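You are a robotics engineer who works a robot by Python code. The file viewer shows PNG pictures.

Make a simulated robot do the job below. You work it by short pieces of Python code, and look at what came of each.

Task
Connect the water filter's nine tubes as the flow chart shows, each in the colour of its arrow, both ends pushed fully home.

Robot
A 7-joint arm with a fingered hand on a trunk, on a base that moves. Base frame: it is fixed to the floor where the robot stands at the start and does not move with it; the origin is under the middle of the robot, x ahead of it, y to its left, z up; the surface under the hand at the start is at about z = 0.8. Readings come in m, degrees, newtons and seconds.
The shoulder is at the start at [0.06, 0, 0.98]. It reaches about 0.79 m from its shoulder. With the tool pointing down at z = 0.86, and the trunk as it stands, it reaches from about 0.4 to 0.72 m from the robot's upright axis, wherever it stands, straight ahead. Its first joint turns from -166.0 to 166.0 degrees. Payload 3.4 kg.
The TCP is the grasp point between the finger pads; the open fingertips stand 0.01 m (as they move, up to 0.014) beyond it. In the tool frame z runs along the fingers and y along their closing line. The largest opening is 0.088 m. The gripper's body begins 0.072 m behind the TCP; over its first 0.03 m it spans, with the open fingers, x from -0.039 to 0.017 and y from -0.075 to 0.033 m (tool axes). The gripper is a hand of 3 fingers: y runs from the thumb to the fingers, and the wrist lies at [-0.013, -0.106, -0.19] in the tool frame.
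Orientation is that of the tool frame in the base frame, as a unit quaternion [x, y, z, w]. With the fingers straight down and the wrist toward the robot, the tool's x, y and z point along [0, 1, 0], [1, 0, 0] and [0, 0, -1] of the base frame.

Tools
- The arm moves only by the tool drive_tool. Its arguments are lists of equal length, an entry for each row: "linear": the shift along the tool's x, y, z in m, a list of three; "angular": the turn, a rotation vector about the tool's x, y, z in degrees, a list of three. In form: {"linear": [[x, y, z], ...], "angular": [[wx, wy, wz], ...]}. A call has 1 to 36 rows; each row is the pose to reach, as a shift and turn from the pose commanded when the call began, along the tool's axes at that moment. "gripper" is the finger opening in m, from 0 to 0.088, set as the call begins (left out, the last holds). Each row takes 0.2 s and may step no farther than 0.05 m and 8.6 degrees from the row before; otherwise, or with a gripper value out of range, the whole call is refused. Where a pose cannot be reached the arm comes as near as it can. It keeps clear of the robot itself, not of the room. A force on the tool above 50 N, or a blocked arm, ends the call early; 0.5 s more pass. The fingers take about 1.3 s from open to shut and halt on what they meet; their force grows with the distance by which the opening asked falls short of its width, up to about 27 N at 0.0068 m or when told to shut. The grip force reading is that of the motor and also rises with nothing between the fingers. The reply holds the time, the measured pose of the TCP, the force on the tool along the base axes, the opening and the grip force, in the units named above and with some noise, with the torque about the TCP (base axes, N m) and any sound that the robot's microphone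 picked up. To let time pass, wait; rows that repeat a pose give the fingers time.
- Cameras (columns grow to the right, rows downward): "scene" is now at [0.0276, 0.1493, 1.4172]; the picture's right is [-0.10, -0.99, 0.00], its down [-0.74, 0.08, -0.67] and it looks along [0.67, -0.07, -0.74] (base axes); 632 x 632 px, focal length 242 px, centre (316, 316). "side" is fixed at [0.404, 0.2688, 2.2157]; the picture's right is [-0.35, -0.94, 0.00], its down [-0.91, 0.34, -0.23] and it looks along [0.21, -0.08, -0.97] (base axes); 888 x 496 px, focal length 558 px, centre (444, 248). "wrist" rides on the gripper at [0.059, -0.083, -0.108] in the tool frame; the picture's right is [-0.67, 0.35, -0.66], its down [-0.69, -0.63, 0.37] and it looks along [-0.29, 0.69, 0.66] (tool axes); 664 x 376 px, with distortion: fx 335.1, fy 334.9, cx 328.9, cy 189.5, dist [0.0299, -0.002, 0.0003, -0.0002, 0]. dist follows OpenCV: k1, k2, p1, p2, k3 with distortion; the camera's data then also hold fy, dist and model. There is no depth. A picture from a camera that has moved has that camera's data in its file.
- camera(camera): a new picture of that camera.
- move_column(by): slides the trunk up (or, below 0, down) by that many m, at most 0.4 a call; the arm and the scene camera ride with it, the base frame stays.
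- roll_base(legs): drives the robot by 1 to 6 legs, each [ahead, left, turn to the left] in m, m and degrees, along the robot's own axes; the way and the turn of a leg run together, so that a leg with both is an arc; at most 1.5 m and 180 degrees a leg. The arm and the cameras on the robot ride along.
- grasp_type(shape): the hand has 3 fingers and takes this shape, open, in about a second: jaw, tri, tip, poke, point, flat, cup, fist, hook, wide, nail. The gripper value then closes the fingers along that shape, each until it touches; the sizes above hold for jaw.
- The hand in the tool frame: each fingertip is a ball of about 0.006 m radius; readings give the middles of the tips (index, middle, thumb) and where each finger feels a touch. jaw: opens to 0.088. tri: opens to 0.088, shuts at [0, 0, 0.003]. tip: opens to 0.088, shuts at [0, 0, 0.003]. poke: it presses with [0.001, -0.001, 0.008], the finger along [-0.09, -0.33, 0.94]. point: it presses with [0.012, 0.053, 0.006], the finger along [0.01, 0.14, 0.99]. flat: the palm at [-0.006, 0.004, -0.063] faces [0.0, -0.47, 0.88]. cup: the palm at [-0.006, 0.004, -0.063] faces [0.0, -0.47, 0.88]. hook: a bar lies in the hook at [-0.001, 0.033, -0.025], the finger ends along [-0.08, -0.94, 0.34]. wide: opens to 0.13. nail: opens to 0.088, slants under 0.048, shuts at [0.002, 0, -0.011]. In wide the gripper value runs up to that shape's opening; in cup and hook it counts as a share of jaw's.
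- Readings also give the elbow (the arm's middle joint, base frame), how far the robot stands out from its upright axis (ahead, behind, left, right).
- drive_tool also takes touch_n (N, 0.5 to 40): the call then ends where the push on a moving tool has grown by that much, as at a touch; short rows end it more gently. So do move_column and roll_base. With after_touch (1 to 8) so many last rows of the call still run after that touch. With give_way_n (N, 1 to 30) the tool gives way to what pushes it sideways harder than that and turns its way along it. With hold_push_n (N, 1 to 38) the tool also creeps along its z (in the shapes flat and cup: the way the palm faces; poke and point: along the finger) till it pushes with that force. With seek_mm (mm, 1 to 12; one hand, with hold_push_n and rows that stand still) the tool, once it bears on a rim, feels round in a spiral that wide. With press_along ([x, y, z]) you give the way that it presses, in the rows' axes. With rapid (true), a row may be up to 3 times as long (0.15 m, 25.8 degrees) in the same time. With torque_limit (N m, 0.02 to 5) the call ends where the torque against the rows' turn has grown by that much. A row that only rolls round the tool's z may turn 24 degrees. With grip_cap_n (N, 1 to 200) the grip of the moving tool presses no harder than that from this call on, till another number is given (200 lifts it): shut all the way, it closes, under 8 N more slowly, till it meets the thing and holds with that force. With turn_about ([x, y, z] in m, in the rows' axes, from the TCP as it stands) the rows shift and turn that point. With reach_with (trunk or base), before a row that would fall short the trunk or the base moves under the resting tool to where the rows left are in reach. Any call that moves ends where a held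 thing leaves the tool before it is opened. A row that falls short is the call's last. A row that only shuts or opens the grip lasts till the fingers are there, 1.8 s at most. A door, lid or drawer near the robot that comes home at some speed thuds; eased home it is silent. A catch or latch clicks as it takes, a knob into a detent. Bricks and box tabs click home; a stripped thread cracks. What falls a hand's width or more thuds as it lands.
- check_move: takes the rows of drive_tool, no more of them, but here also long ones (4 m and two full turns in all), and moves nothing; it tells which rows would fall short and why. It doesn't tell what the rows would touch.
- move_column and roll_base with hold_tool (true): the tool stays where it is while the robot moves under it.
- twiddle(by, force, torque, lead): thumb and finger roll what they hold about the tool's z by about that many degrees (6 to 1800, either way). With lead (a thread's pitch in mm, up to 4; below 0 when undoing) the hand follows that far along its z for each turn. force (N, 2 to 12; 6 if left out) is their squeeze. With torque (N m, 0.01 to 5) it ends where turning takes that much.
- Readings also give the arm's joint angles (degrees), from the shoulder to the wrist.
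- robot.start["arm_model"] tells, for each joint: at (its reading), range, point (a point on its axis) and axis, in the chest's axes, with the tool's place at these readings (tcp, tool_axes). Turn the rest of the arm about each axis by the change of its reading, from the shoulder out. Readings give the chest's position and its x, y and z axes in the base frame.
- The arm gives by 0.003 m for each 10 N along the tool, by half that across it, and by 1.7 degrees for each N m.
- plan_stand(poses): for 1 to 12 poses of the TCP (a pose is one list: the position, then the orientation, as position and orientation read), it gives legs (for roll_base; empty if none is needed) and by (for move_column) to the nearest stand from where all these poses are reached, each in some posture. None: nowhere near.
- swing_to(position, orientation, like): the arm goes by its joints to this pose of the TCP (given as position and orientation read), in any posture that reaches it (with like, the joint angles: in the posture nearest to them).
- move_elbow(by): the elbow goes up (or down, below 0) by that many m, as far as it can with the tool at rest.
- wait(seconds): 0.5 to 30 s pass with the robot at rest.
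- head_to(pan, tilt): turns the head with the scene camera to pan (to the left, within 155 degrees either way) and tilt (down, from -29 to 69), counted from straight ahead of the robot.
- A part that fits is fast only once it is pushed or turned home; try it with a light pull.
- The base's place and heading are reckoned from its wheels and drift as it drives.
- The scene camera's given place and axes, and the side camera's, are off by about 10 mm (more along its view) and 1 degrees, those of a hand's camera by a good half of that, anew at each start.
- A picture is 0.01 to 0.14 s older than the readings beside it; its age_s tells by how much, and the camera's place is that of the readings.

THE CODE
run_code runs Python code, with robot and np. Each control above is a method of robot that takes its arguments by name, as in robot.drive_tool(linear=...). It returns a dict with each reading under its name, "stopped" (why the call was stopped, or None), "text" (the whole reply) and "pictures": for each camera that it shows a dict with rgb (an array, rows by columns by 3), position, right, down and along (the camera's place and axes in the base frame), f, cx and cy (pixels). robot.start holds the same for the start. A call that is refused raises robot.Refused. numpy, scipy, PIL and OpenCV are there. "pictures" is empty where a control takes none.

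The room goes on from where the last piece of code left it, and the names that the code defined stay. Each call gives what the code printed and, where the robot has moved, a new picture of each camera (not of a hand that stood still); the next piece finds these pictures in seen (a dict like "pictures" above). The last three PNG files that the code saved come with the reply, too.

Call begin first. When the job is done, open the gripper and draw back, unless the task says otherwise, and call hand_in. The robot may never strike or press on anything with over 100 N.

Request:
begin()

```text
The code runs in /workdir/runs/start0.
time: 0.0
position: [0.3757, -0.1489, 1.1946]
orientation: [0.708, 0.707, 0.001, 0.0]
wrist_force: [0.5, -0.4, 0.4]
ft_torque: [0.01, -0.01, 0.01]
width: 0.0875
finger_force: 0.1
shape: jaw
fingertips: [[0.0053, 0.0492, 0.0017], [-0.0087, 0.0499, 0.0029], [0.0002, -0.0501, 0.001]]
joint angles: [-19.0, -15.3, -41.8, 78.9, 4.6, 78.6, -24.4]
elbow: [0.0245, -0.0373, 1.2364]
trunk travel left (down, up): [-0.453, 0.137]
robot x, y, heading: [0.0, -0.0013, 0.0]
stands out: [0.439, 0.245, 0.237, 0.236]
chest position: [-0.0005, 0.0006, 0.9788]
chest axes: [[1.0, 0.0, 0.0007], [0.0, 1.0, -0.0003], [-0.0007, 0.0003, 1.0]]
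head pan, tilt: [-5.9, 47.8]
at 0 s; pictures: scene, wrist, side
```

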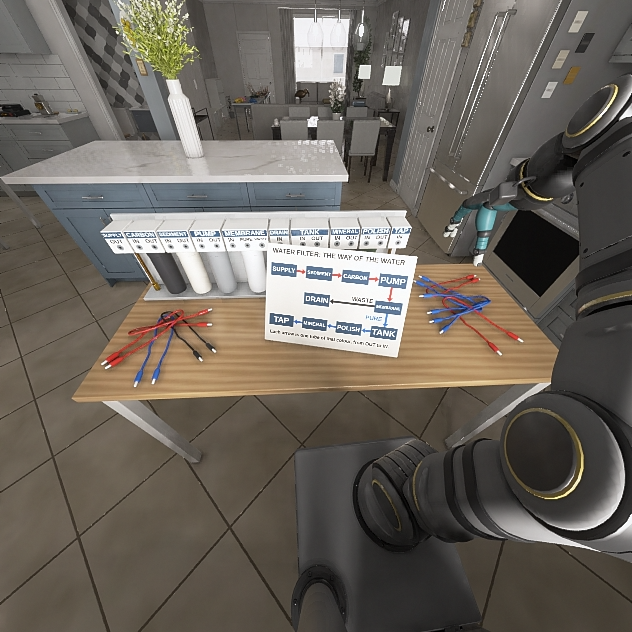

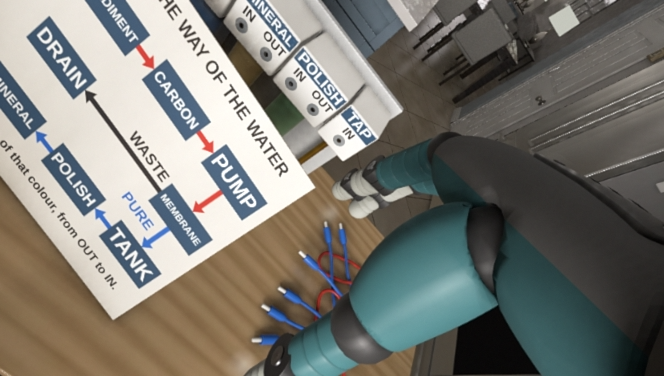

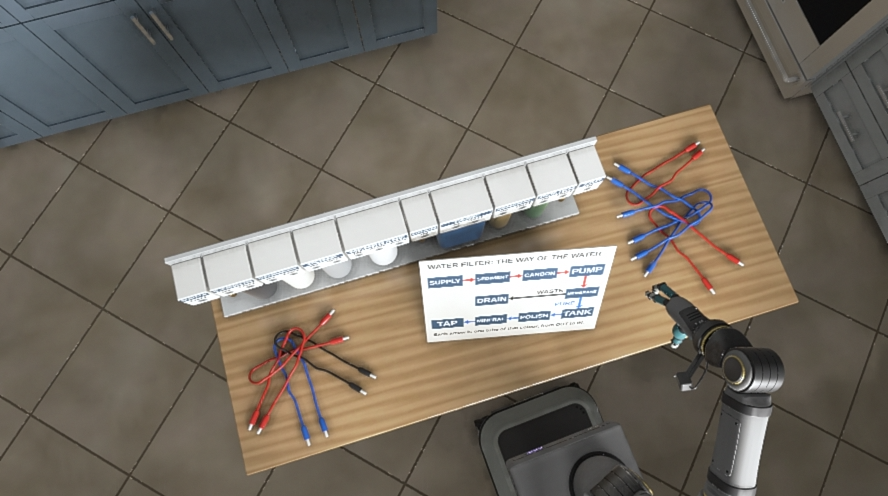

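```python
import numpy as np, cv2, json, os
from PIL import Image
print(robot.start.keys())
for k,v in robot.start.items():
    if k not in('pictures',): print(k, v)
P=robot.start['pictures']
for k,v in P.items():
    print(k,{a:(b if a!='rgb' else b.shape) for a,b in v.items()})
def crop(pic,x0,y0,x1,y1,s,name):
    im=pic['rgb'] if isinstance(pic,dict) else pic
    c=im[y0:y1,x0:x1]
    c=cv2.resize(c,None,fx=s,fy=s,interpolation=cv2.INTER_CUBIC)
    Image.fromarray(c).save(name)
crop(P['scene'],90,190,430,370,4,'a.png')
crop(P['side'],150,120,620,350,3,'b.png')
crop(P['side'],580,110,800,310,5,'c.png')
print([m for m in dir(robot) if not m.startswith('_')])
```

```text
dict_keys(['stopped', 'text', 'time', 'position', 'orientation', 'wrist_force', 'ft_torque', 'width', 'finger_force', 'shape', 'fingertips', 'joint angles', 'elbow', 'trunk travel left (down, up)', 'robot x, y, heading', 'stands out', 'chest position', 'chest axes', 'head pan, tilt', 'pictures', 'arm_model'])
stopped None
text time: 0.0
position: [0.3757, -0.1489, 1.1946]
orientation: [0.708, 0.707, 0.001, 0.0]
wrist_force: [0.5, -0.4, 0.4]
ft_torque: [0.01, -0.01, 0.01]
width: 0.0875
finger_force: 0.1
shape: jaw
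fingertips: [[0.0053, 0.0492, 0.0017], [-0.0087, 0.0499, 0.0029], [0.0002, -0.0501, 0.001]]
joint angles: [-19.0, -15.3, -41.8, 78.9, 4.6, 78.6, -24.4]
elbow: [0.0245, -0.0373, 1.2364]
trunk travel left (down, up): [-0.453, 0.137]
robot x, y, heading: [0.0, -0.0013, 0.0]
stands out: [0.439, 0.245, 0.237, 0.236]
chest position: [-0.0005, 0.0006, 0.9788]
chest axes: [[1.0, 0.0, 0.0007], [0.0, 1.0, -0.0003], [-0.0007, 0.0003, 1.0]]
head pan, tilt: [-5.9, 47.8]
time 0.0
position [0.3757, -0.1489, 1.1946]
orientation [0.708, 0.707, 0.001, 0.0]
wrist_force [0.5, -0.4, 0.4]
ft_torque [0.01, -0.01, 0.01]
width 0.0875
finger_force 0.1
shape jaw
fingertips [[0.0053, 0.0492, 0.0017], [-0.0087, 0.0499, 0.0029], [0.0002, -0.0501, 0.001]]
joint angles [-19.0, -15.3, -41.8, 78.9, 4.6, 78.6, -24.4]
elbow [0.0245, -0.0373, 1.2364]
trunk travel left (down, up) [-0.453, 0.137]
robot x, y, heading [0.0, -0.0013, 0.0]
stands out [0.439, 0.245, 0.237, 0.236]
chest position [-0.0005, 0.0006, 0.9788]
chest axes [[1.0, 0.0, 0.0007], [0.0, 1.0, -0.0003], [-0.0007, 0.0003, 1.0]]
head pan, tilt [-5.9, 47.8]
arm_model {'at': [-18.97, -15.34, -41.77, 78.89, 4.62, 78.6, -24.44], 'range': [[-164.0, 164.0], [-84.0, 118.0], [-147.0, 147.0], [2.0, 147.0], [-164.0, 164.0], [-115.0, 115.0], [-172.0, 172.0]], 'point': [[0.0606, -0.0002, -0.1532], [0.0607, -0.0003, 0.0003], [0.0412, -0.007, 0.0757], [0.0264, -0.0363, 0.2582], [0.0948, -0.0769, 0.327], [0.2706, -0.1625, 0.407], [0.3127, -0.1625, 0.351]], 'axis': [[-0.0007, 0.0003, -1.0], [-0.3251, 0.9457, 0.0005], [-0.2495, -0.0863, 0.9645], [0.3651, 0.9141, 0.1762], [0.832, -0.4053, 0.3787], [0.3303, 0.9105, 0.2489], [0.6014, 0.0002, -0.799]], 'slides': [False, False, False, False, False, False, False], 'tcp': [0.3764, -0.1498, 0.2171], 'tool_axes': [[-0.0003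, 1.0, 0.0001], [1.0, 0.0003, -0.0006], [-0.0006, 0.0001, -1.0]]}
scene {'position': array([0.0276, 0.1493, 1.4172]), 'right': array([-1.022e-01, -9.948e-01,  2.000e-04]), 'down': array([-0.737 ,  0.0756, -0.6716]), 'along': array([ 0.6681, -0.0688, -0.7409]), 'f': 241.5, 'cx': 316.0, 'cy': 316.0, 'age_s': 0.036, 'rgb': (632, 632, 3)}
wrist {'position': array([ 0.2922, -0.0914,  1.3041]), 'right': array([ 0.3485, -0.67  ,  0.6555]), 'down': array([-0.6297, -0.6854, -0.3657]), 'along': array([ 0.6942, -0.2853, -0.6607]), 'f': 335.1, 'cx': 328.9, 'cy': 189.5, 'fy': 334.9, 'dist': array([ 0.0299, -0.002 ,  0.0003, -0.0002,  0.    ]), 'model': 'radial', 'age_s': 0.055, 'rgb': (376, 664, 3)}
side {'position': array([0.404 , 0.2688, 2.2157]), 'right': array([-0.3484, -0.9374,  0.    ]), 'down': array([-0.9129,  0.3393, -0.2269]), 'along': array([ 0.2127, -0.079 , -0.9739]), 'f': 557.9, 'cx': 444.0, 'cy': 248.0, 'age_s': 0.055, 'rgb': (496, 888, 3)}
['Refused', 'start']
at 0 s; pictures: a.png, b.png, c.png
```

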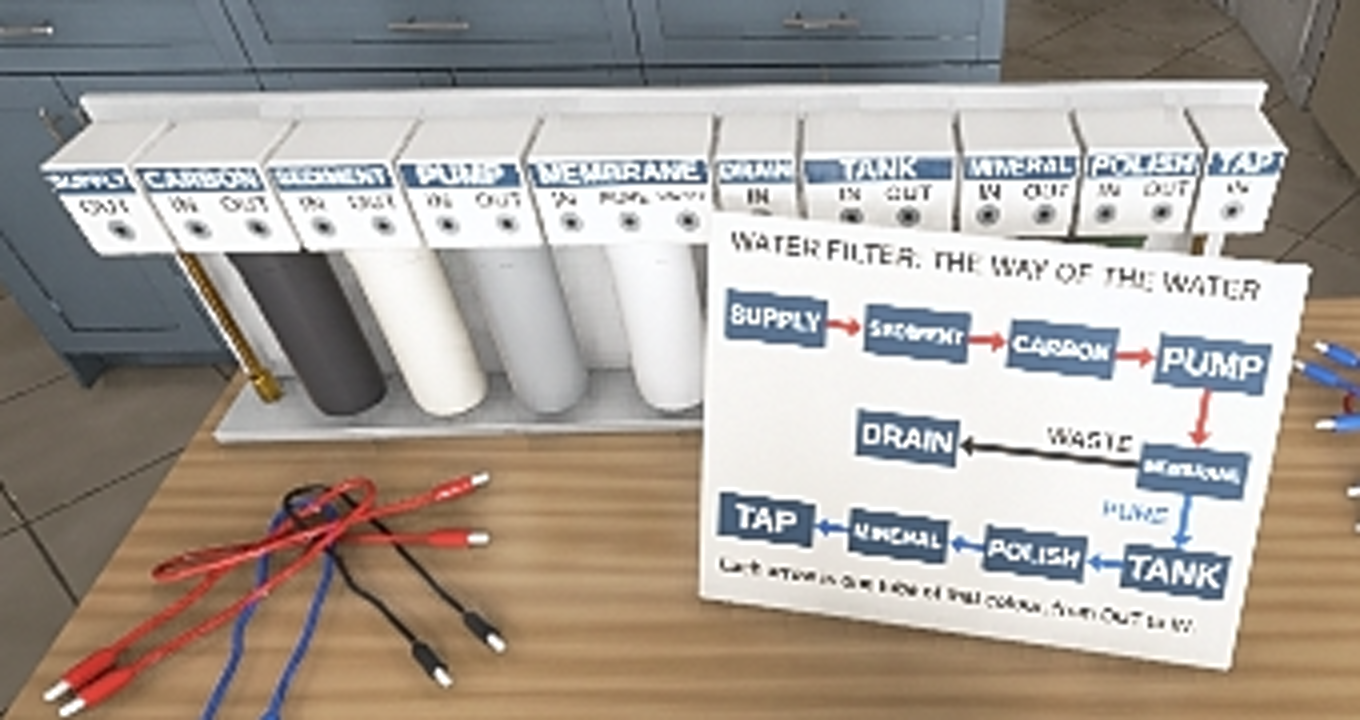

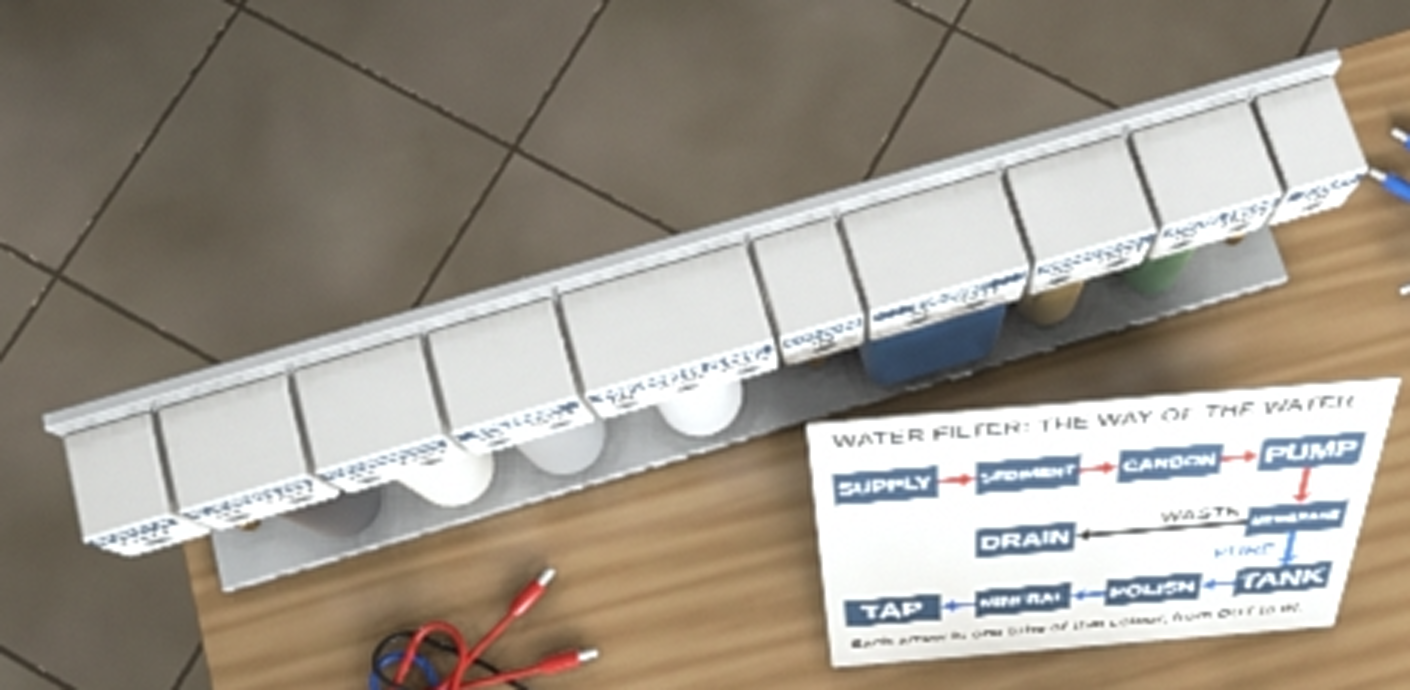

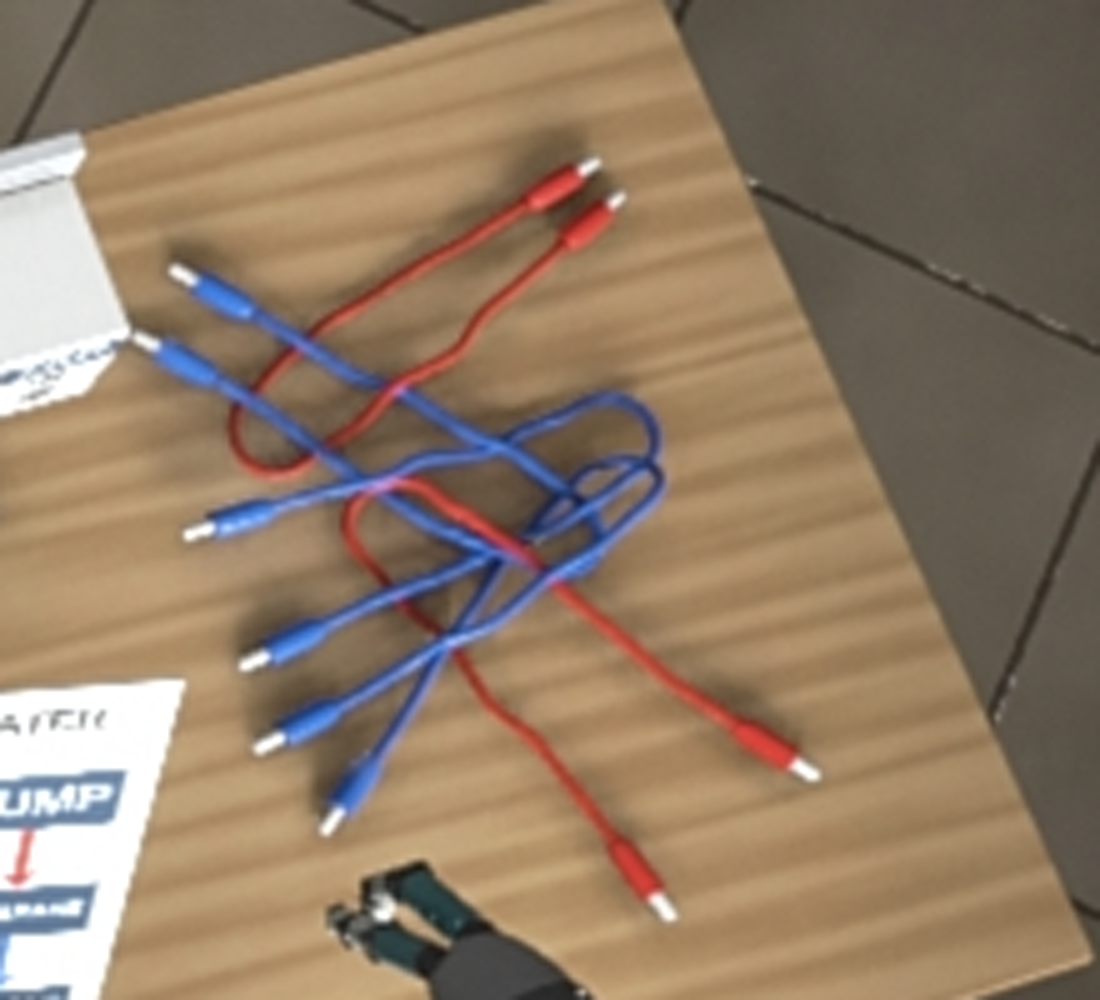

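```python
from scipy.spatial.transform import Rotation as Rot
np.set_printoptions(precision=4,suppress=True,linewidth=160)
def ray(pic,u,v):
    if 'dist' in pic:
        K=np.array([[pic['f'],0,pic['cx']],[0,pic['fy'],pic['cy']],[0,0,1]])
        x,y=cv2.undistortPoints(np.array([[[u,v]]],float),K,np.array(pic['dist'],float))[0,0]
    else:
        x,y=(u-pic['cx'])/pic['f'],(v-pic['cy'])/pic['f']
    d=np.array(pic['along'])+x*np.array(pic['right'])+y*np.array(pic['down'])
    return np.array(pic['position'],float),d/np.linalg.norm(d)
def tri(rs):
    A=np.zeros((3,3));b=np.zeros(3)
    for o,d in rs:
        M=np.eye(3)-np.outer(d,d);A+=M;b+=M@o
    p=np.linalg.solve(A,b)
    return p,[round(float(np.linalg.norm(np.cross(p-o,d))),4) for o,d in rs]
def onz(pic,u,v,z):
    o,d=ray(pic,u,v);return o+d*(z-o[2])/d[2]
def proj(pic,p):
    p=np.atleast_2d(p)-np.array(pic['position'])
    c=np.c_[p@pic['right'],p@pic['down'],p@pic['along']]
    if 'dist' in pic:
        K=np.array([[pic['f'],0,pic['cx']],[0,pic['fy'],pic['cy']],[0,0,1]])
        return cv2.projectPoints(c,np.zeros(3),np.zeros(3),K,np.array(pic['dist'],float))[0][:,0]
    return np.c_[c[:,0]/c[:,2]*pic['f']+pic['cx'],c[:,1]/c[:,2]*pic['f']+pic['cy']]
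S,D=P['scene'],P['side']
pts={'table FL':((73,400),(247,474)),
'chartTL':((90+714/4,190+211/4),(150+808/3,120+425/3)),
'chartTR':((90+1310/4,190+266/4),(150+1399/3,120+379/3)),
'chartBL':((90+700/4,190+597/4),(150+833/3,120+667/3)),
'chartBR':((90+1230/4,190+669/4),(150+1334/3,120+625/3)),
'baseFL':((90+217/4,190+437/4),(150+226/3,120+588/3)),
'backTL':((90+82/4,190+97/4),(150+45/3,120+420/3)),
'backTR':((90+1265/4,190+83/4),(150+1337/3,120+52/3)),
'headTFL':((90+42/4,190+168/4),(150+85/3,120+541/3)),
'headTFR':((90+1287/4,190+148/4),(150+1366/3,120+170/3)),
'port0':((90+121/4,190+230/4),(150+135/3,120+549/3)),
'port17':((90+1231/4,190+211/4),(150+1314/3,120+207/3)),
'redtip':((90+486/4,190+480/4),(150+551/3,120+572/3)),
'redtip2':((90+488/4,190+539/4),(150+596/3,120+654/3)),
}
for k,(a,b) in pts.items():
    print(k,*tri([ray(S,*a),ray(D,*b)]))
for uv in [(247,474),(798,301),(710,105)]:
    print(onz(D,*uv,0.8))
```

```text
table FL [0.3635 0.7904 0.7724] [0.0078, 0.0078]
chartTL [0.6501 0.2272 1.0494] [0.0069, 0.0069]
chartTR [ 0.5329 -0.1694  1.0569] [0.0018, 0.0018]
chartBL [0.5017 0.2702 0.7976] [0.0069, 0.0069]
chartBR [ 0.386  -0.1264  0.8135] [0.0006, 0.0006]
baseFL [0.7479 0.7343 0.7833] [0.007, 0.007]
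backTL [0.8387 0.727  1.0678] [0.0083, 0.0083]
backTR [ 0.7749 -0.2254  1.0655] [0.0025, 0.0025]
headTFL [0.7507 0.7259 1.0548] [0.0098, 0.0098]
headTFR [ 0.685  -0.2118  1.0568] [0.0019, 0.0019]
port0 [0.7514 0.7092 0.9999] [0.0163, 0.0163]
port17 [ 0.684  -0.1823  1.0062] [0.0032, 0.0032]
redtip [0.6628 0.4694 0.7854] [0.0066, 0.0066]
redtip2 [0.5831 0.4524 0.7938] [0.0083, 0.0083]
[0.3587 0.7861 0.8   ]
[ 0.2688 -0.6436  0.8   ]
[ 0.8378 -0.6787  0.8   ]
at 0 s; pictures: none, as the robot has not moved
```

```python
import pickle
LOG=[]   # wrist pictures with readings
ST={'r':robot.start}
def upd(r):
    ST['r']=r; return r
def pose(r=None):
    r=r or ST['r']
    return np.array(r['position'],float),Rot.from_quat(r['orientation']).as_matrix()
def brief(r=None):
    r=r or ST['r']
    p,R=pose(r)
    print('t',r.get('time'),'p',p,'x',R[:,0].round(3),'z',R[:,2].round(3),'F',r.get('wrist_force'),'w',r.get('width'),'gf',r.get('finger_force'),'q',r.get('joint angles'),'stop',r.get('stopped'))
def rows_to(wps,step=0.04,astep=7.0,start=None):
    p0,R0=start if start is not None else pose()
    lin=[];ang=[];pa,Ra=p0,R0
    for pb,Rb in wps:
        pb=np.array(pb,float) if pb is not None else pa
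        Rb=Ra if Rb is None else Rb
        rv=Rot.from_matrix(Ra.T@Rb).as_rotvec()
        n=int(max(1,np.ceil(np.linalg.norm(pb-pa)/step),np.ceil(np.degrees(np.linalg.norm(rv))/astep)))
        for i in range(1,n+1):
            s=i/n
            p=pa+(pb-pa)*s;R=Ra@Rot.from_rotvec(rv*s).as_matrix()
            lin.append((R0.T@(p-p0)).tolist());ang.append(np.degrees(Rot.from_matrix(R0.T@R).as_rotvec()).tolist())
        pa,Ra=pb,Rb
    return lin,ang
def chk(wps,step=0.2,astep=30):
    lin,ang=rows_to(wps,step,astep)
    r=robot.check_move(linear=lin,angular=ang);return r['text']
def Rz(a): return Rot.from_euler('z',a,degrees=True).as_matrix()
def Ry(a): return Rot.from_euler('y',a,degrees=True).as_matrix()
def Rx(a): return Rot.from_euler('x',a,degrees=True).as_matrix()
RD=np.array([[1,0,0],[0,-1,0],[0,0,-1.]])  # tool x = +X, z down
def Rdown(yaw): return Rz(yaw)@RD
print(chk([((0.60,-0.30,1.17),Rdown(180))]))
print(chk([((0.60,0.3,1.17),Rdown(0))]))
r=robot.camera(camera='wrist');print(r.keys());print(r['text'])
```

```text
would fall short: row 2, 3, 4 (row 2: joint 6 at its end (1 is at the shoulder); short by 0.038 m and 13.0 degrees; no clear posture reaches the last pose from here; it does with the base 0.318 m ahead and -0.318 to the left; with reach_with the robot looks for a place from which the rows are in reach)
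fingertips at the last pose, as now bent (base frame): [[0.595, -0.251, 1.17], [0.609, -0.25, 1.169], [0.6, -0.35, 1.171]]
would fall short: row 2, 3 (row 2: joint 6 at its end (1 is at the shoulder); short by 0.035 m and 7.0 degrees; no clear posture reaches the last pose from here; it does with the base 0.212 m ahead and 0.212 to the left; with reach_with the robot looks for a place from which the rows are in reach)
fingertips at the last pose, as now bent (base frame): [[0.604, 0.251, 1.169], [0.59, 0.25, 1.168], [0.599, 0.35, 1.17]]
dict_keys(['stopped', 'text', 'taken', 'pictures'])
taken
at 0 s; pictures: scene, wrist, side
```

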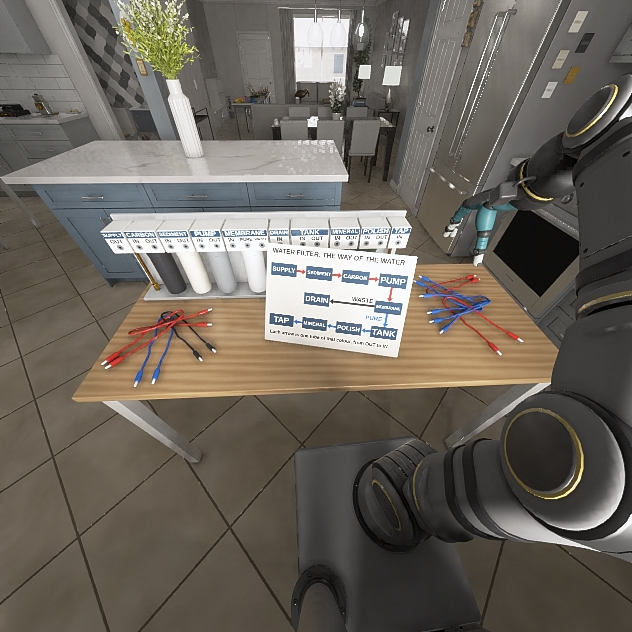

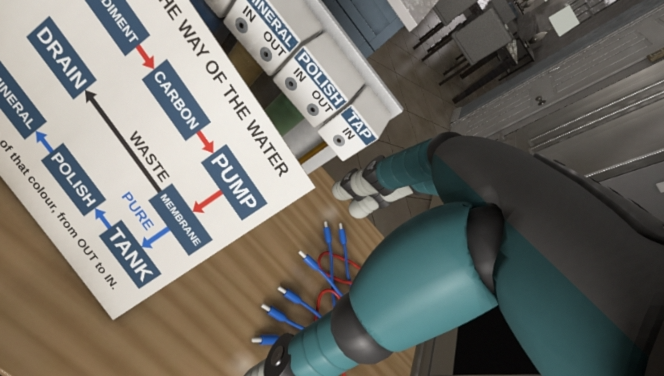

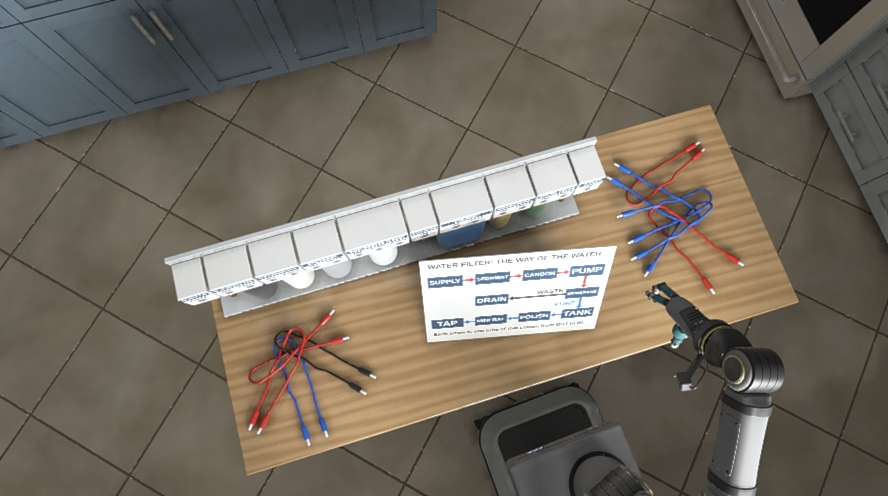

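```python
AM=robot.start['arm_model']
Q0=np.array(AM['at']);PT=np.array(AM['point']);AX=np.array(AM['axis']);AX/=np.linalg.norm(AX,axis=1)[:,None]
RNG=np.array(AM['range']);T0=np.array(AM['tcp']);TA=Rot.from_matrix(np.array(AM['tool_axes']).T).as_matrix()
def _rot(a,t):
    K=np.array([[0,-a[2],a[1]],[a[2],0,-a[0]],[-a[1],a[0],0]]);return np.eye(3)+np.sin(t)*K+(1-np.cos(t))*K@K
def fkc(q):
    R=np.eye(3);t=np.zeros(3);pts=[];axs=[]
    for i in range(7):
        pts.append(R@PT[i]+t);axs.append(R@AX[i])
        Ri=_rot(AX[i],np.radians(q[i]-Q0[i]));ti=PT[i]-Ri@PT[i]
        t=R@ti+t;R=R@Ri
    return R@T0+t,R@TA,np.array(pts),np.array(axs)
p,R,pts,axs=fkc(np.zeros(7));print(p,R,pts,axs,sep='\n')
r=upd(robot.head_to(pan=0,tilt=69));print(r['text']);print(r['pictures'].keys())
crop(P['side'],440,330,820,496,3,'b.png')
```

```text
[0.0909 0.0121 0.7867]
[[-0.0002 -0.7982  0.6024]
 [ 1.     -0.0003 -0.0001]
 [ 0.0003  0.6024  0.7982]]
[[ 0.0606 -0.0002 -0.1532]
 [ 0.0607 -0.0003  0.0003]
 [ 0.0608 -0.0003  0.0785]
 [ 0.0951 -0.0004  0.2607]
 [ 0.0609 -0.0004  0.3601]
 [ 0.061  -0.0004  0.5714]
 [ 0.0611 -0.0005  0.6415]]
[[-0.0007  0.0003 -1.    ]
 [-0.      1.      0.0003]
 [ 0.0007 -0.0003  1.    ]
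 [-0.0001  1.      0.0003]
 [ 0.0007 -0.0003  1.    ]
 [-0.0002  1.      0.0003]
 [ 0.0007 -0.0004  1.    ]]
time: 1.2
position: [0.3759, -0.1486, 1.1945]
orientation: [0.708, 0.707, 0.001, 0.0]
wrist_force: [-0.8, -0.1, -0.6]
ft_torque: [0.03, -0.05, 0.01]
width: 0.0875
finger_force: 0.0
shape: jaw
fingertips: [[0.0053, 0.0492, 0.0017], [-0.0087, 0.0499, 0.0029], [0.0002, -0.0501, 0.001]]
joint angles: [-19.0, -15.4, -41.7, 79.0, 4.6, 78.5, -24.4]
elbow: [0.0235, -0.0376, 1.2377]
trunk travel left (down, up): [-0.453, 0.137]
robot x, y, heading: [0.0, -0.0013, 0.0]
stands out: [0.439, 0.245, 0.237, 0.236]
chest position: [-0.0005, 0.0006, 0.9788]
chest axes: [[1.0, 0.0, 0.0007], [0.0, 1.0, -0.0003], [-0.0007, 0.0003, 1.0]]
head pan, tilt: [-0.1, 68.6]
dict_keys([])
at 1 s; pictures: scene, wrist, side, b.png
```

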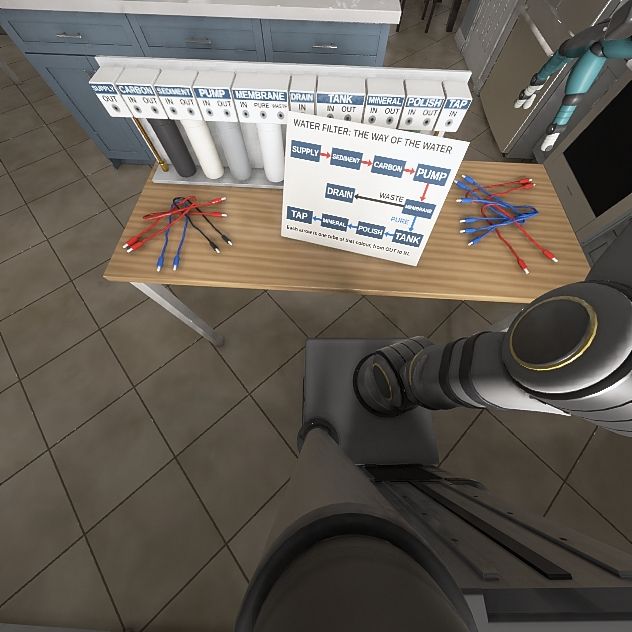

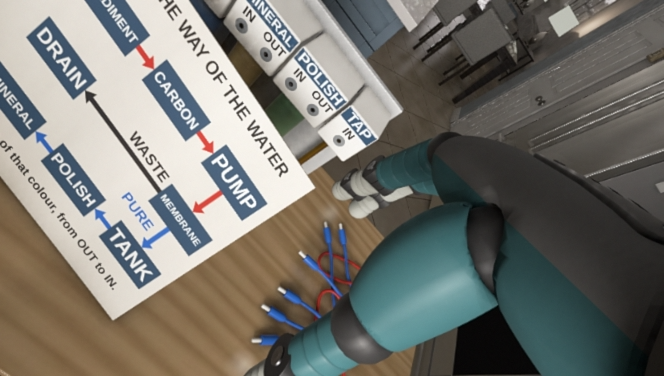

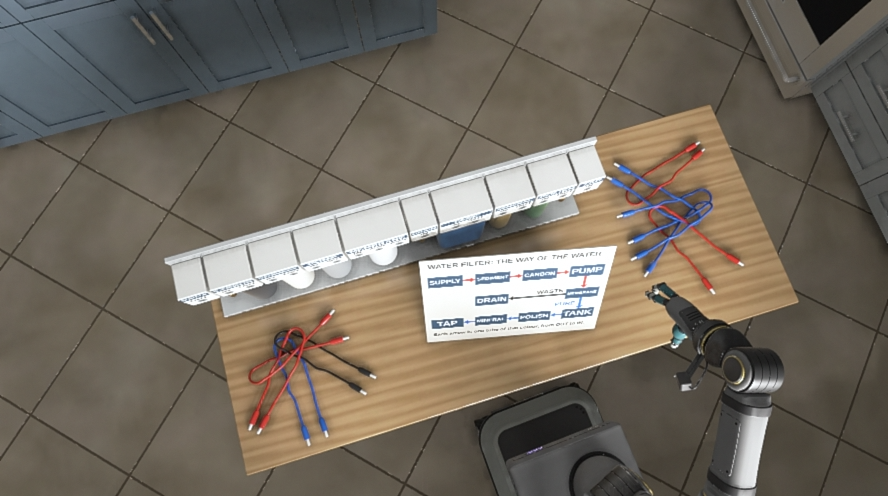

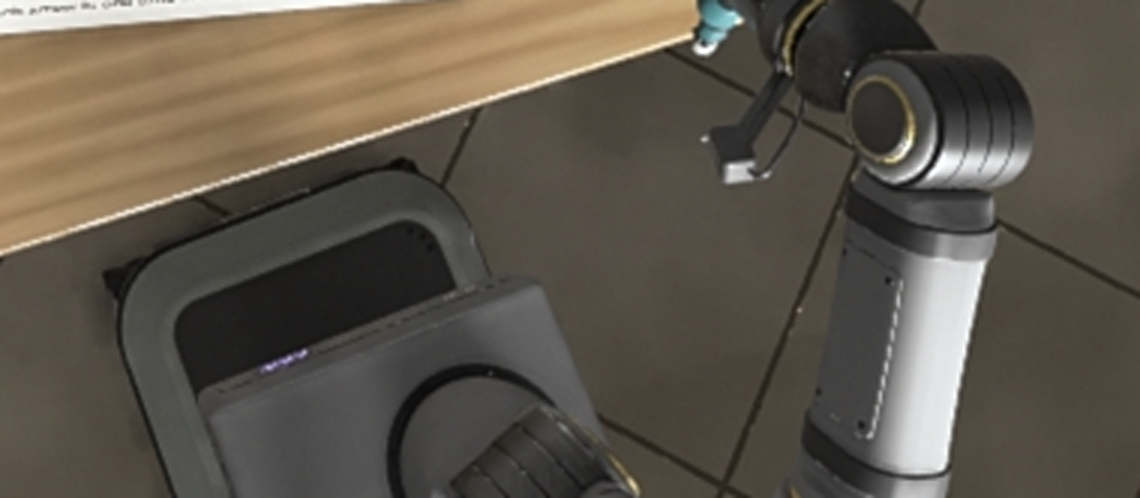

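```python
S2=seen['scene'];print({a:(b if a!='rgb' else b.shape) for a,b in S2.items()})
print('plate FL',tri([ray(S2,306,338),ray(S,296,449),ray(D,440+200/3,330+400/3)]))
for z in (0.78,0.82): print('plateFR',onz(D,440+545/3,330+278/3,z),onz(D,440+200/3,330+400/3,z),onz(S2,306,338,z),onz(S,296,449,z),onz(S,415,438,z))
print('table FL',tri([ray(S2,104,277),ray(S,73,400),ray(D,247,474)]))
print('edge',onz(S2,104,277,0.79),onz(S2,300,287.5,0.79),onz(S2,520,299,0.79))
print('leg foot',onz(S2,218,343,0.0),onz(S,195,459,0.0),onz(S,452,445,0))
crop(S2,60,240,560,480,2.6,'a.png')
crop(S2,80,40,580,290,2.8,'b.png')
```

```text
{'position': array([0.0006, 0.1583, 1.3895]), 'right': array([-0.0022, -1.    ,  0.0003]), 'down': array([-0.931 ,  0.0019, -0.365 ]), 'along': array([ 0.365 , -0.0011, -0.931 ]), 'f': 241.5, 'cx': 316.0, 'cy': 316.0, 'age_s': 0.044, 'rgb': (632, 632, 3)}
plate FL (array([0.1704, 0.1867, 0.8117]), [0.0045, 0.0087, 0.0119])
plateFR [ 0.1511 -0.1039  0.78  ] [0.1622 0.1967 0.78  ] [0.1778 0.1839 0.78  ] [0.1829 0.181  0.78  ] [ 0.1774 -0.1093  0.78  ]
plateFR [ 0.1582 -0.0936  0.82  ] [0.1689 0.1987 0.82  ] [0.1661 0.1822 0.82  ] [0.1731 0.179  0.82  ] [ 0.168  -0.0931  0.82  ]
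table FL (array([0.3657, 0.7887, 0.7697]), [0.0069, 0.0046, 0.0112])
edge [0.3561 0.7606 0.79  ] [0.3213 0.2021 0.79  ] [ 0.2846 -0.4021  0.79  ]
leg foot [0.3749 0.7372 0.    ] [0.3797 0.7397 0.    ] [ 0.3071 -0.6094  0.    ]
at 1 s; pictures: a.png, b.png
```

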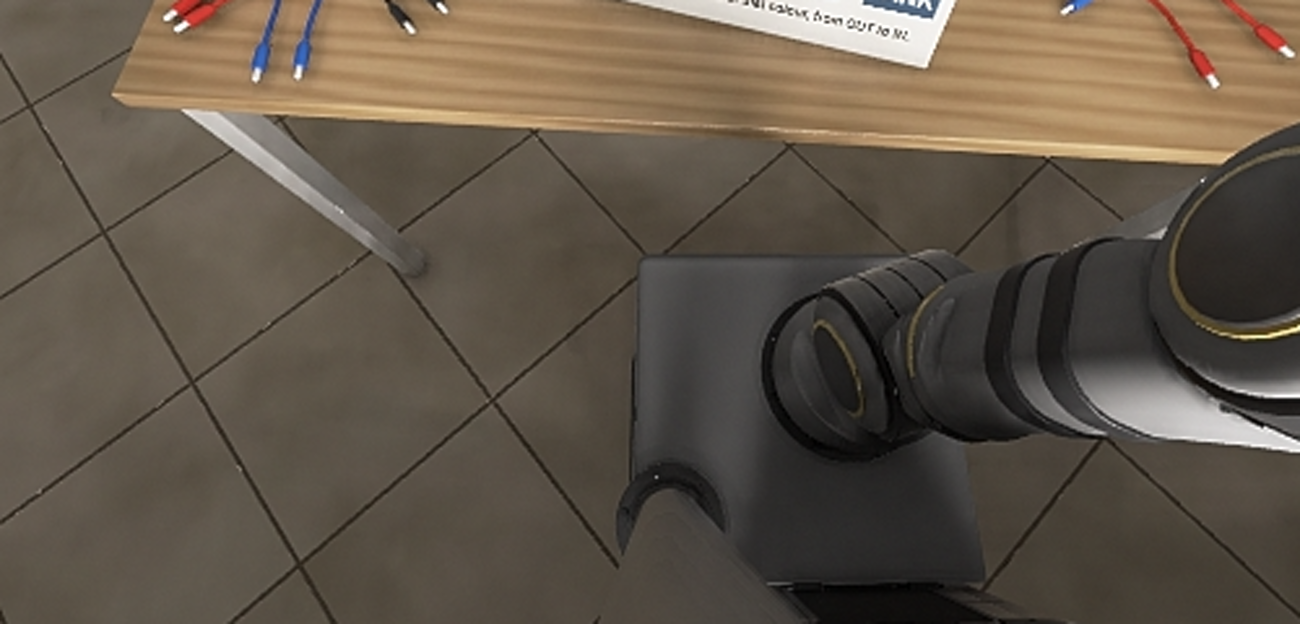

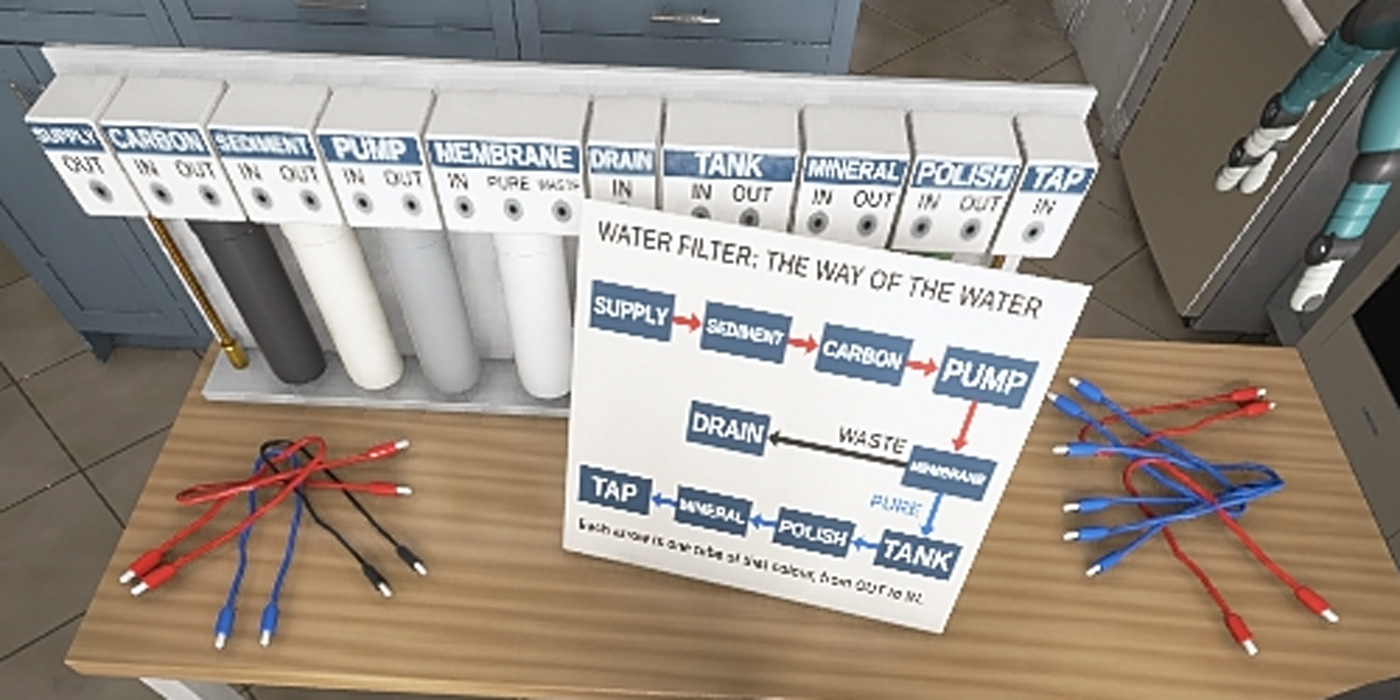

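```python
r=upd(robot.move_column(by=0.10));brief()
r=upd(robot.roll_base(legs=[[0,0,-3.6],[0.09,0,0]]));print(r['text'])
r=upd(robot.head_to(pan=0,tilt=55))
def chest(r=None):
    r=r or ST['r']
    return np.array(r['chest position'],float),Rot.from_matrix(np.array(r['chest axes'],float).T).as_matrix()
def ik(p,R,q0,ch=None,it=60,qn=None):
    cp,cR=ch or chest()
    pt=cR.T@(np.array(p)-cp);Rt=cR.T@R
    q=np.array(q0,float)
    lo,hi=RNG[:,0]+2,RNG[:,1]-2
    for k in range(it):
        pp,RR,pts,axs=fkc(q)
        e=np.r_[pt-pp,0.25*Rot.from_matrix(Rt@RR.T).as_rotvec()]
        if np.linalg.norm(e)<2e-4: break
        J=np.r_[np.cross(axs,pp-pts).T,0.25*axs.T]
        act=np.ones(7,bool)
        for _ in range(3):
            Ja=J*act
            dq=np.degrees(Ja.T@np.linalg.solve(Ja@Ja.T+1e-4*np.eye(6),e))
            bad=((q<=lo)&(dq<0))|((q>=hi)&(dq>0))
            if not bad.any():break
            act&=~bad
        m=np.abs(dq).max()
        if m>15:dq*=15/m
        q=np.clip(q+dq,lo,hi)
    return q,float(np.linalg.norm(e))
def margin(q): return float(np.min(np.r_[q-RNG[:,0],RNG[:,1]-q]))
def iks(p,R,ch=None,n=20,seed=0):
    rs=np.random.RandomState(seed);out=[]
    for i in range(n):
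        q0=np.array(ST['r']['joint angles']) if i==0 else rs.uniform(RNG[:,0],RNG[:,1])*0.7
        q,e=ik(p,R,q0,ch)
        if e<1e-3: out.append(q)
    return out
q=np.array(ST['r']['joint angles']);cp,cR=chest();pp,RR,_,_=fkc(q);print(cp+cR@pp,pose()[0])
print(chk([((0.58,-0.28,1.15),Rdown(180))]))
print(chk([((0.58,-0.28,1.15),Rdown(140))]))
print(chk([((0.60,0.3,1.15),Rdown(0))]))
```

```text
t 2.9 p [ 0.3745 -0.1498  1.2953] x [-0.     1.     0.001] z [ 0.001  0.001 -1.   ] F [-0.5, 0.0, 0.5] w 0.0876 gf 0.0 q [-18.9, -15.5, -41.6, 79.2, 4.6, 78.3, -24.4] stop None
time: 4.6
position: [0.4506, -0.1791, 1.2966]
orientation: [0.73, 0.683, 0.002, 0.002]
wrist_force: [-0.2, 0.2, 0.0]
ft_torque: [-0.04, -0.03, 0.01]
width: 0.0876
finger_force: 0.1
shape: jaw
fingertips: [[0.0053, 0.0492, 0.0017], [-0.0087, 0.0499, 0.0029], [0.0002, -0.0501, 0.001]]
joint angles: [-18.9, -15.4, -41.7, 79.0, 4.6, 78.5, -24.4]
elbow: [0.1112, -0.0433, 1.3361]
trunk travel left (down, up): [-0.552, 0.038]
robot x, y, heading: [0.0866, -0.0076, -3.7]
stands out: [0.437, 0.262, 0.251, 0.252]
chest position: [0.0854, -0.0051, 1.0797]
chest axes: [[0.9978, -0.0657, 0.0017], [0.0657, 0.9978, -0.0003], [-0.0017, 0.0004, 1.0]]
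head pan, tilt: [-0.1, 68.6]
[ 0.4531 -0.18    1.2956] [ 0.4522 -0.179   1.2955]
would fall short: row 3, 4 (row 3: joint 6 at its end (1 is at the shoulder); short by 0.017 m and 7.0 degrees; no clear posture reaches the last pose from here; it does with the base 0.141 m ahead and -0.141 to the left; with reach_with the robot looks for a place from which the rows are in reach)
fingertips at the last pose, as now bent (base frame): [[0.575, -0.231, 1.148], [0.589, -0.23, 1.147], [0.58, -0.33, 1.149]]
would fall short: row 2 (row 2: the arm is stretched; short by 0.007 m and 2.0 degrees; no clear posture reaches the last pose from here; it does with the base 0.1 m ahead and 0.0 to the left; it does with the tool turned by [3.0, -30.0, 0.0] degrees about the base axes; with reach_with the robot looks for a place from which the rows are in reach)
fingertips at the last pose, as now bent (base frame): [[0.608, -0.239, 1.148], [0.619, -0.248, 1.147], [0.548, -0.318, 1.149]]
would fall short: row 3 (row 3: joint 6 at its end (1 is at the shoulder); short by 0.105 m and 17.0 degrees; no clear posture reaches the last pose from here; it does with the base 0.141 m ahead and 0.141 to the left; with reach_with the robot looks for a place from which the rows are in reach)
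fingertips at the last pose, as now bent (base frame): [[0.605, 0.251, 1.149], [0.591, 0.25, 1.148], [0.6, 0.35, 1.15]]
at 6 s; pictures: scene, wrist, side
```

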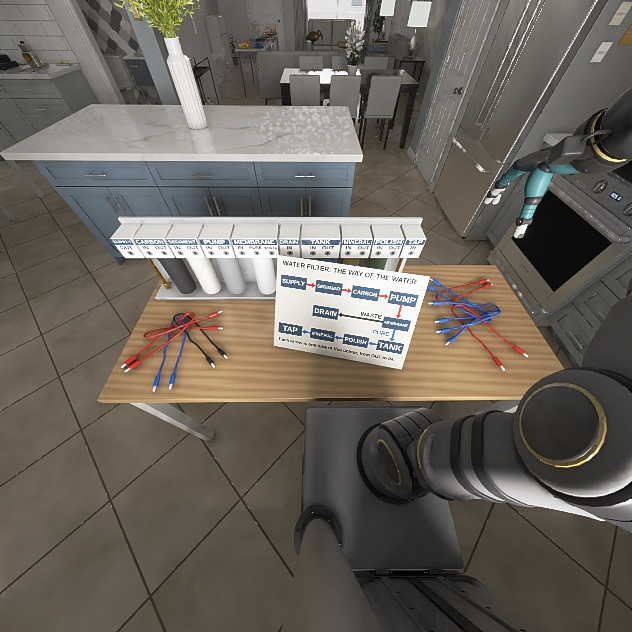

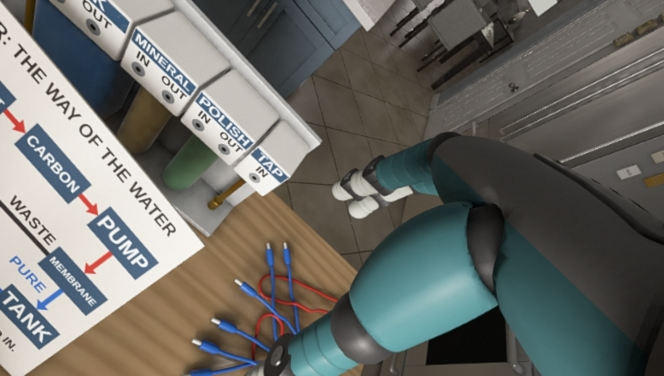

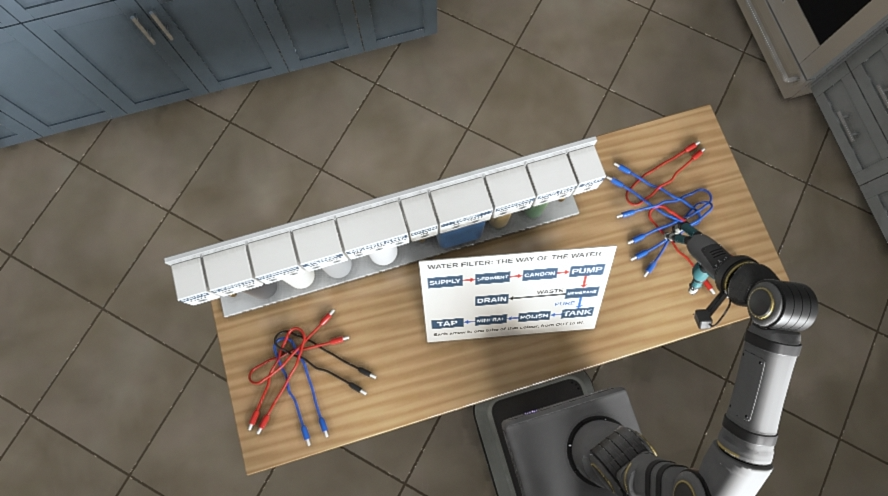

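```python
import time
t=time.time()
def test(dx,dy,dz,R,n=6):
    # TCP relative to chest
    ch=(np.zeros(3),np.eye(3));best=None
    for q0 in ([0,10,0,70,0,70,0],[0,10,0,70,0,70,90],[0,10,0,70,0,70,-90],[30,10,0,70,30,70,60],[-30,10,0,70,-30,70,-60],[0,20,0,70,0,70,150],[0,20,0,70,0,70,-150]):
        q,e=ik((dx,dy,dz),R,q0,ch,it=40)
        if e<1e-3 and (best is None or margin(q)>margin(best)): best=q
        if best is not None and margin(best)>25: break
    return best
for sgn in (0,180):
  for tilt in (0,20,35,50):
    s=''
    for dy in (-0.4,-0.3,-0.2,-0.1,0,0.1,0.2,0.3,0.4):
        q=test(0.59,dy,-0.1,Ry(-tilt)@Rdown(sgn))
        s+='  --' if q is None else '%4d'%margin(q)
    print(sgn,tilt,s,test(0.59,0,-0.1,Ry(-tilt)@Rdown(sgn)))
print(time.time()-t)
```

```text
0 0   --  39  47  42  33  20  --  --  -- [-17.0982  49.6104 -10.4903  57.0707 -28.7482  81.8876 106.0039]
0 20   49  72  61  50  40  35  29  --  -- [-20.0917  35.0039  -9.4186  84.3168 -41.8875  59.1794 131.1321]
0 35   68  57  36  20  14  12  13  --  -- [-22.2287  29.4232  -9.4158  98.5437 -59.4908  48.0241 157.0955]
0 50   65  47  30   6   2   3   3   6  -- [-64.6002  45.9454 -59.9458 108.6903 -42.8554  22.163  169.1502]
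180 0   --  --  --  --  27  37  40  --  -- [  15.7401   58.9119   12.3326   40.947    25.9842   87.2018 -101.5397]
180 20   --  --  23  41  46  55  69  62  32 [  21.2953   39.7795   13.2002   75.3638   37.0078   61.0004 -125.6766]
180 35   --  --  19  18  21  29  47  64  60 [  23.6984   31.9954   12.753    91.8262   54.1123   48.551  -150.6337]
180 50   --   9   2   3   3   2  28  52  70 [  57.8166   40.5897   53.2273  104.062    48.8971   27.3409 -168.952 ]
6.2845377922058105
at 6 s; pictures: none, as the robot has not moved
```

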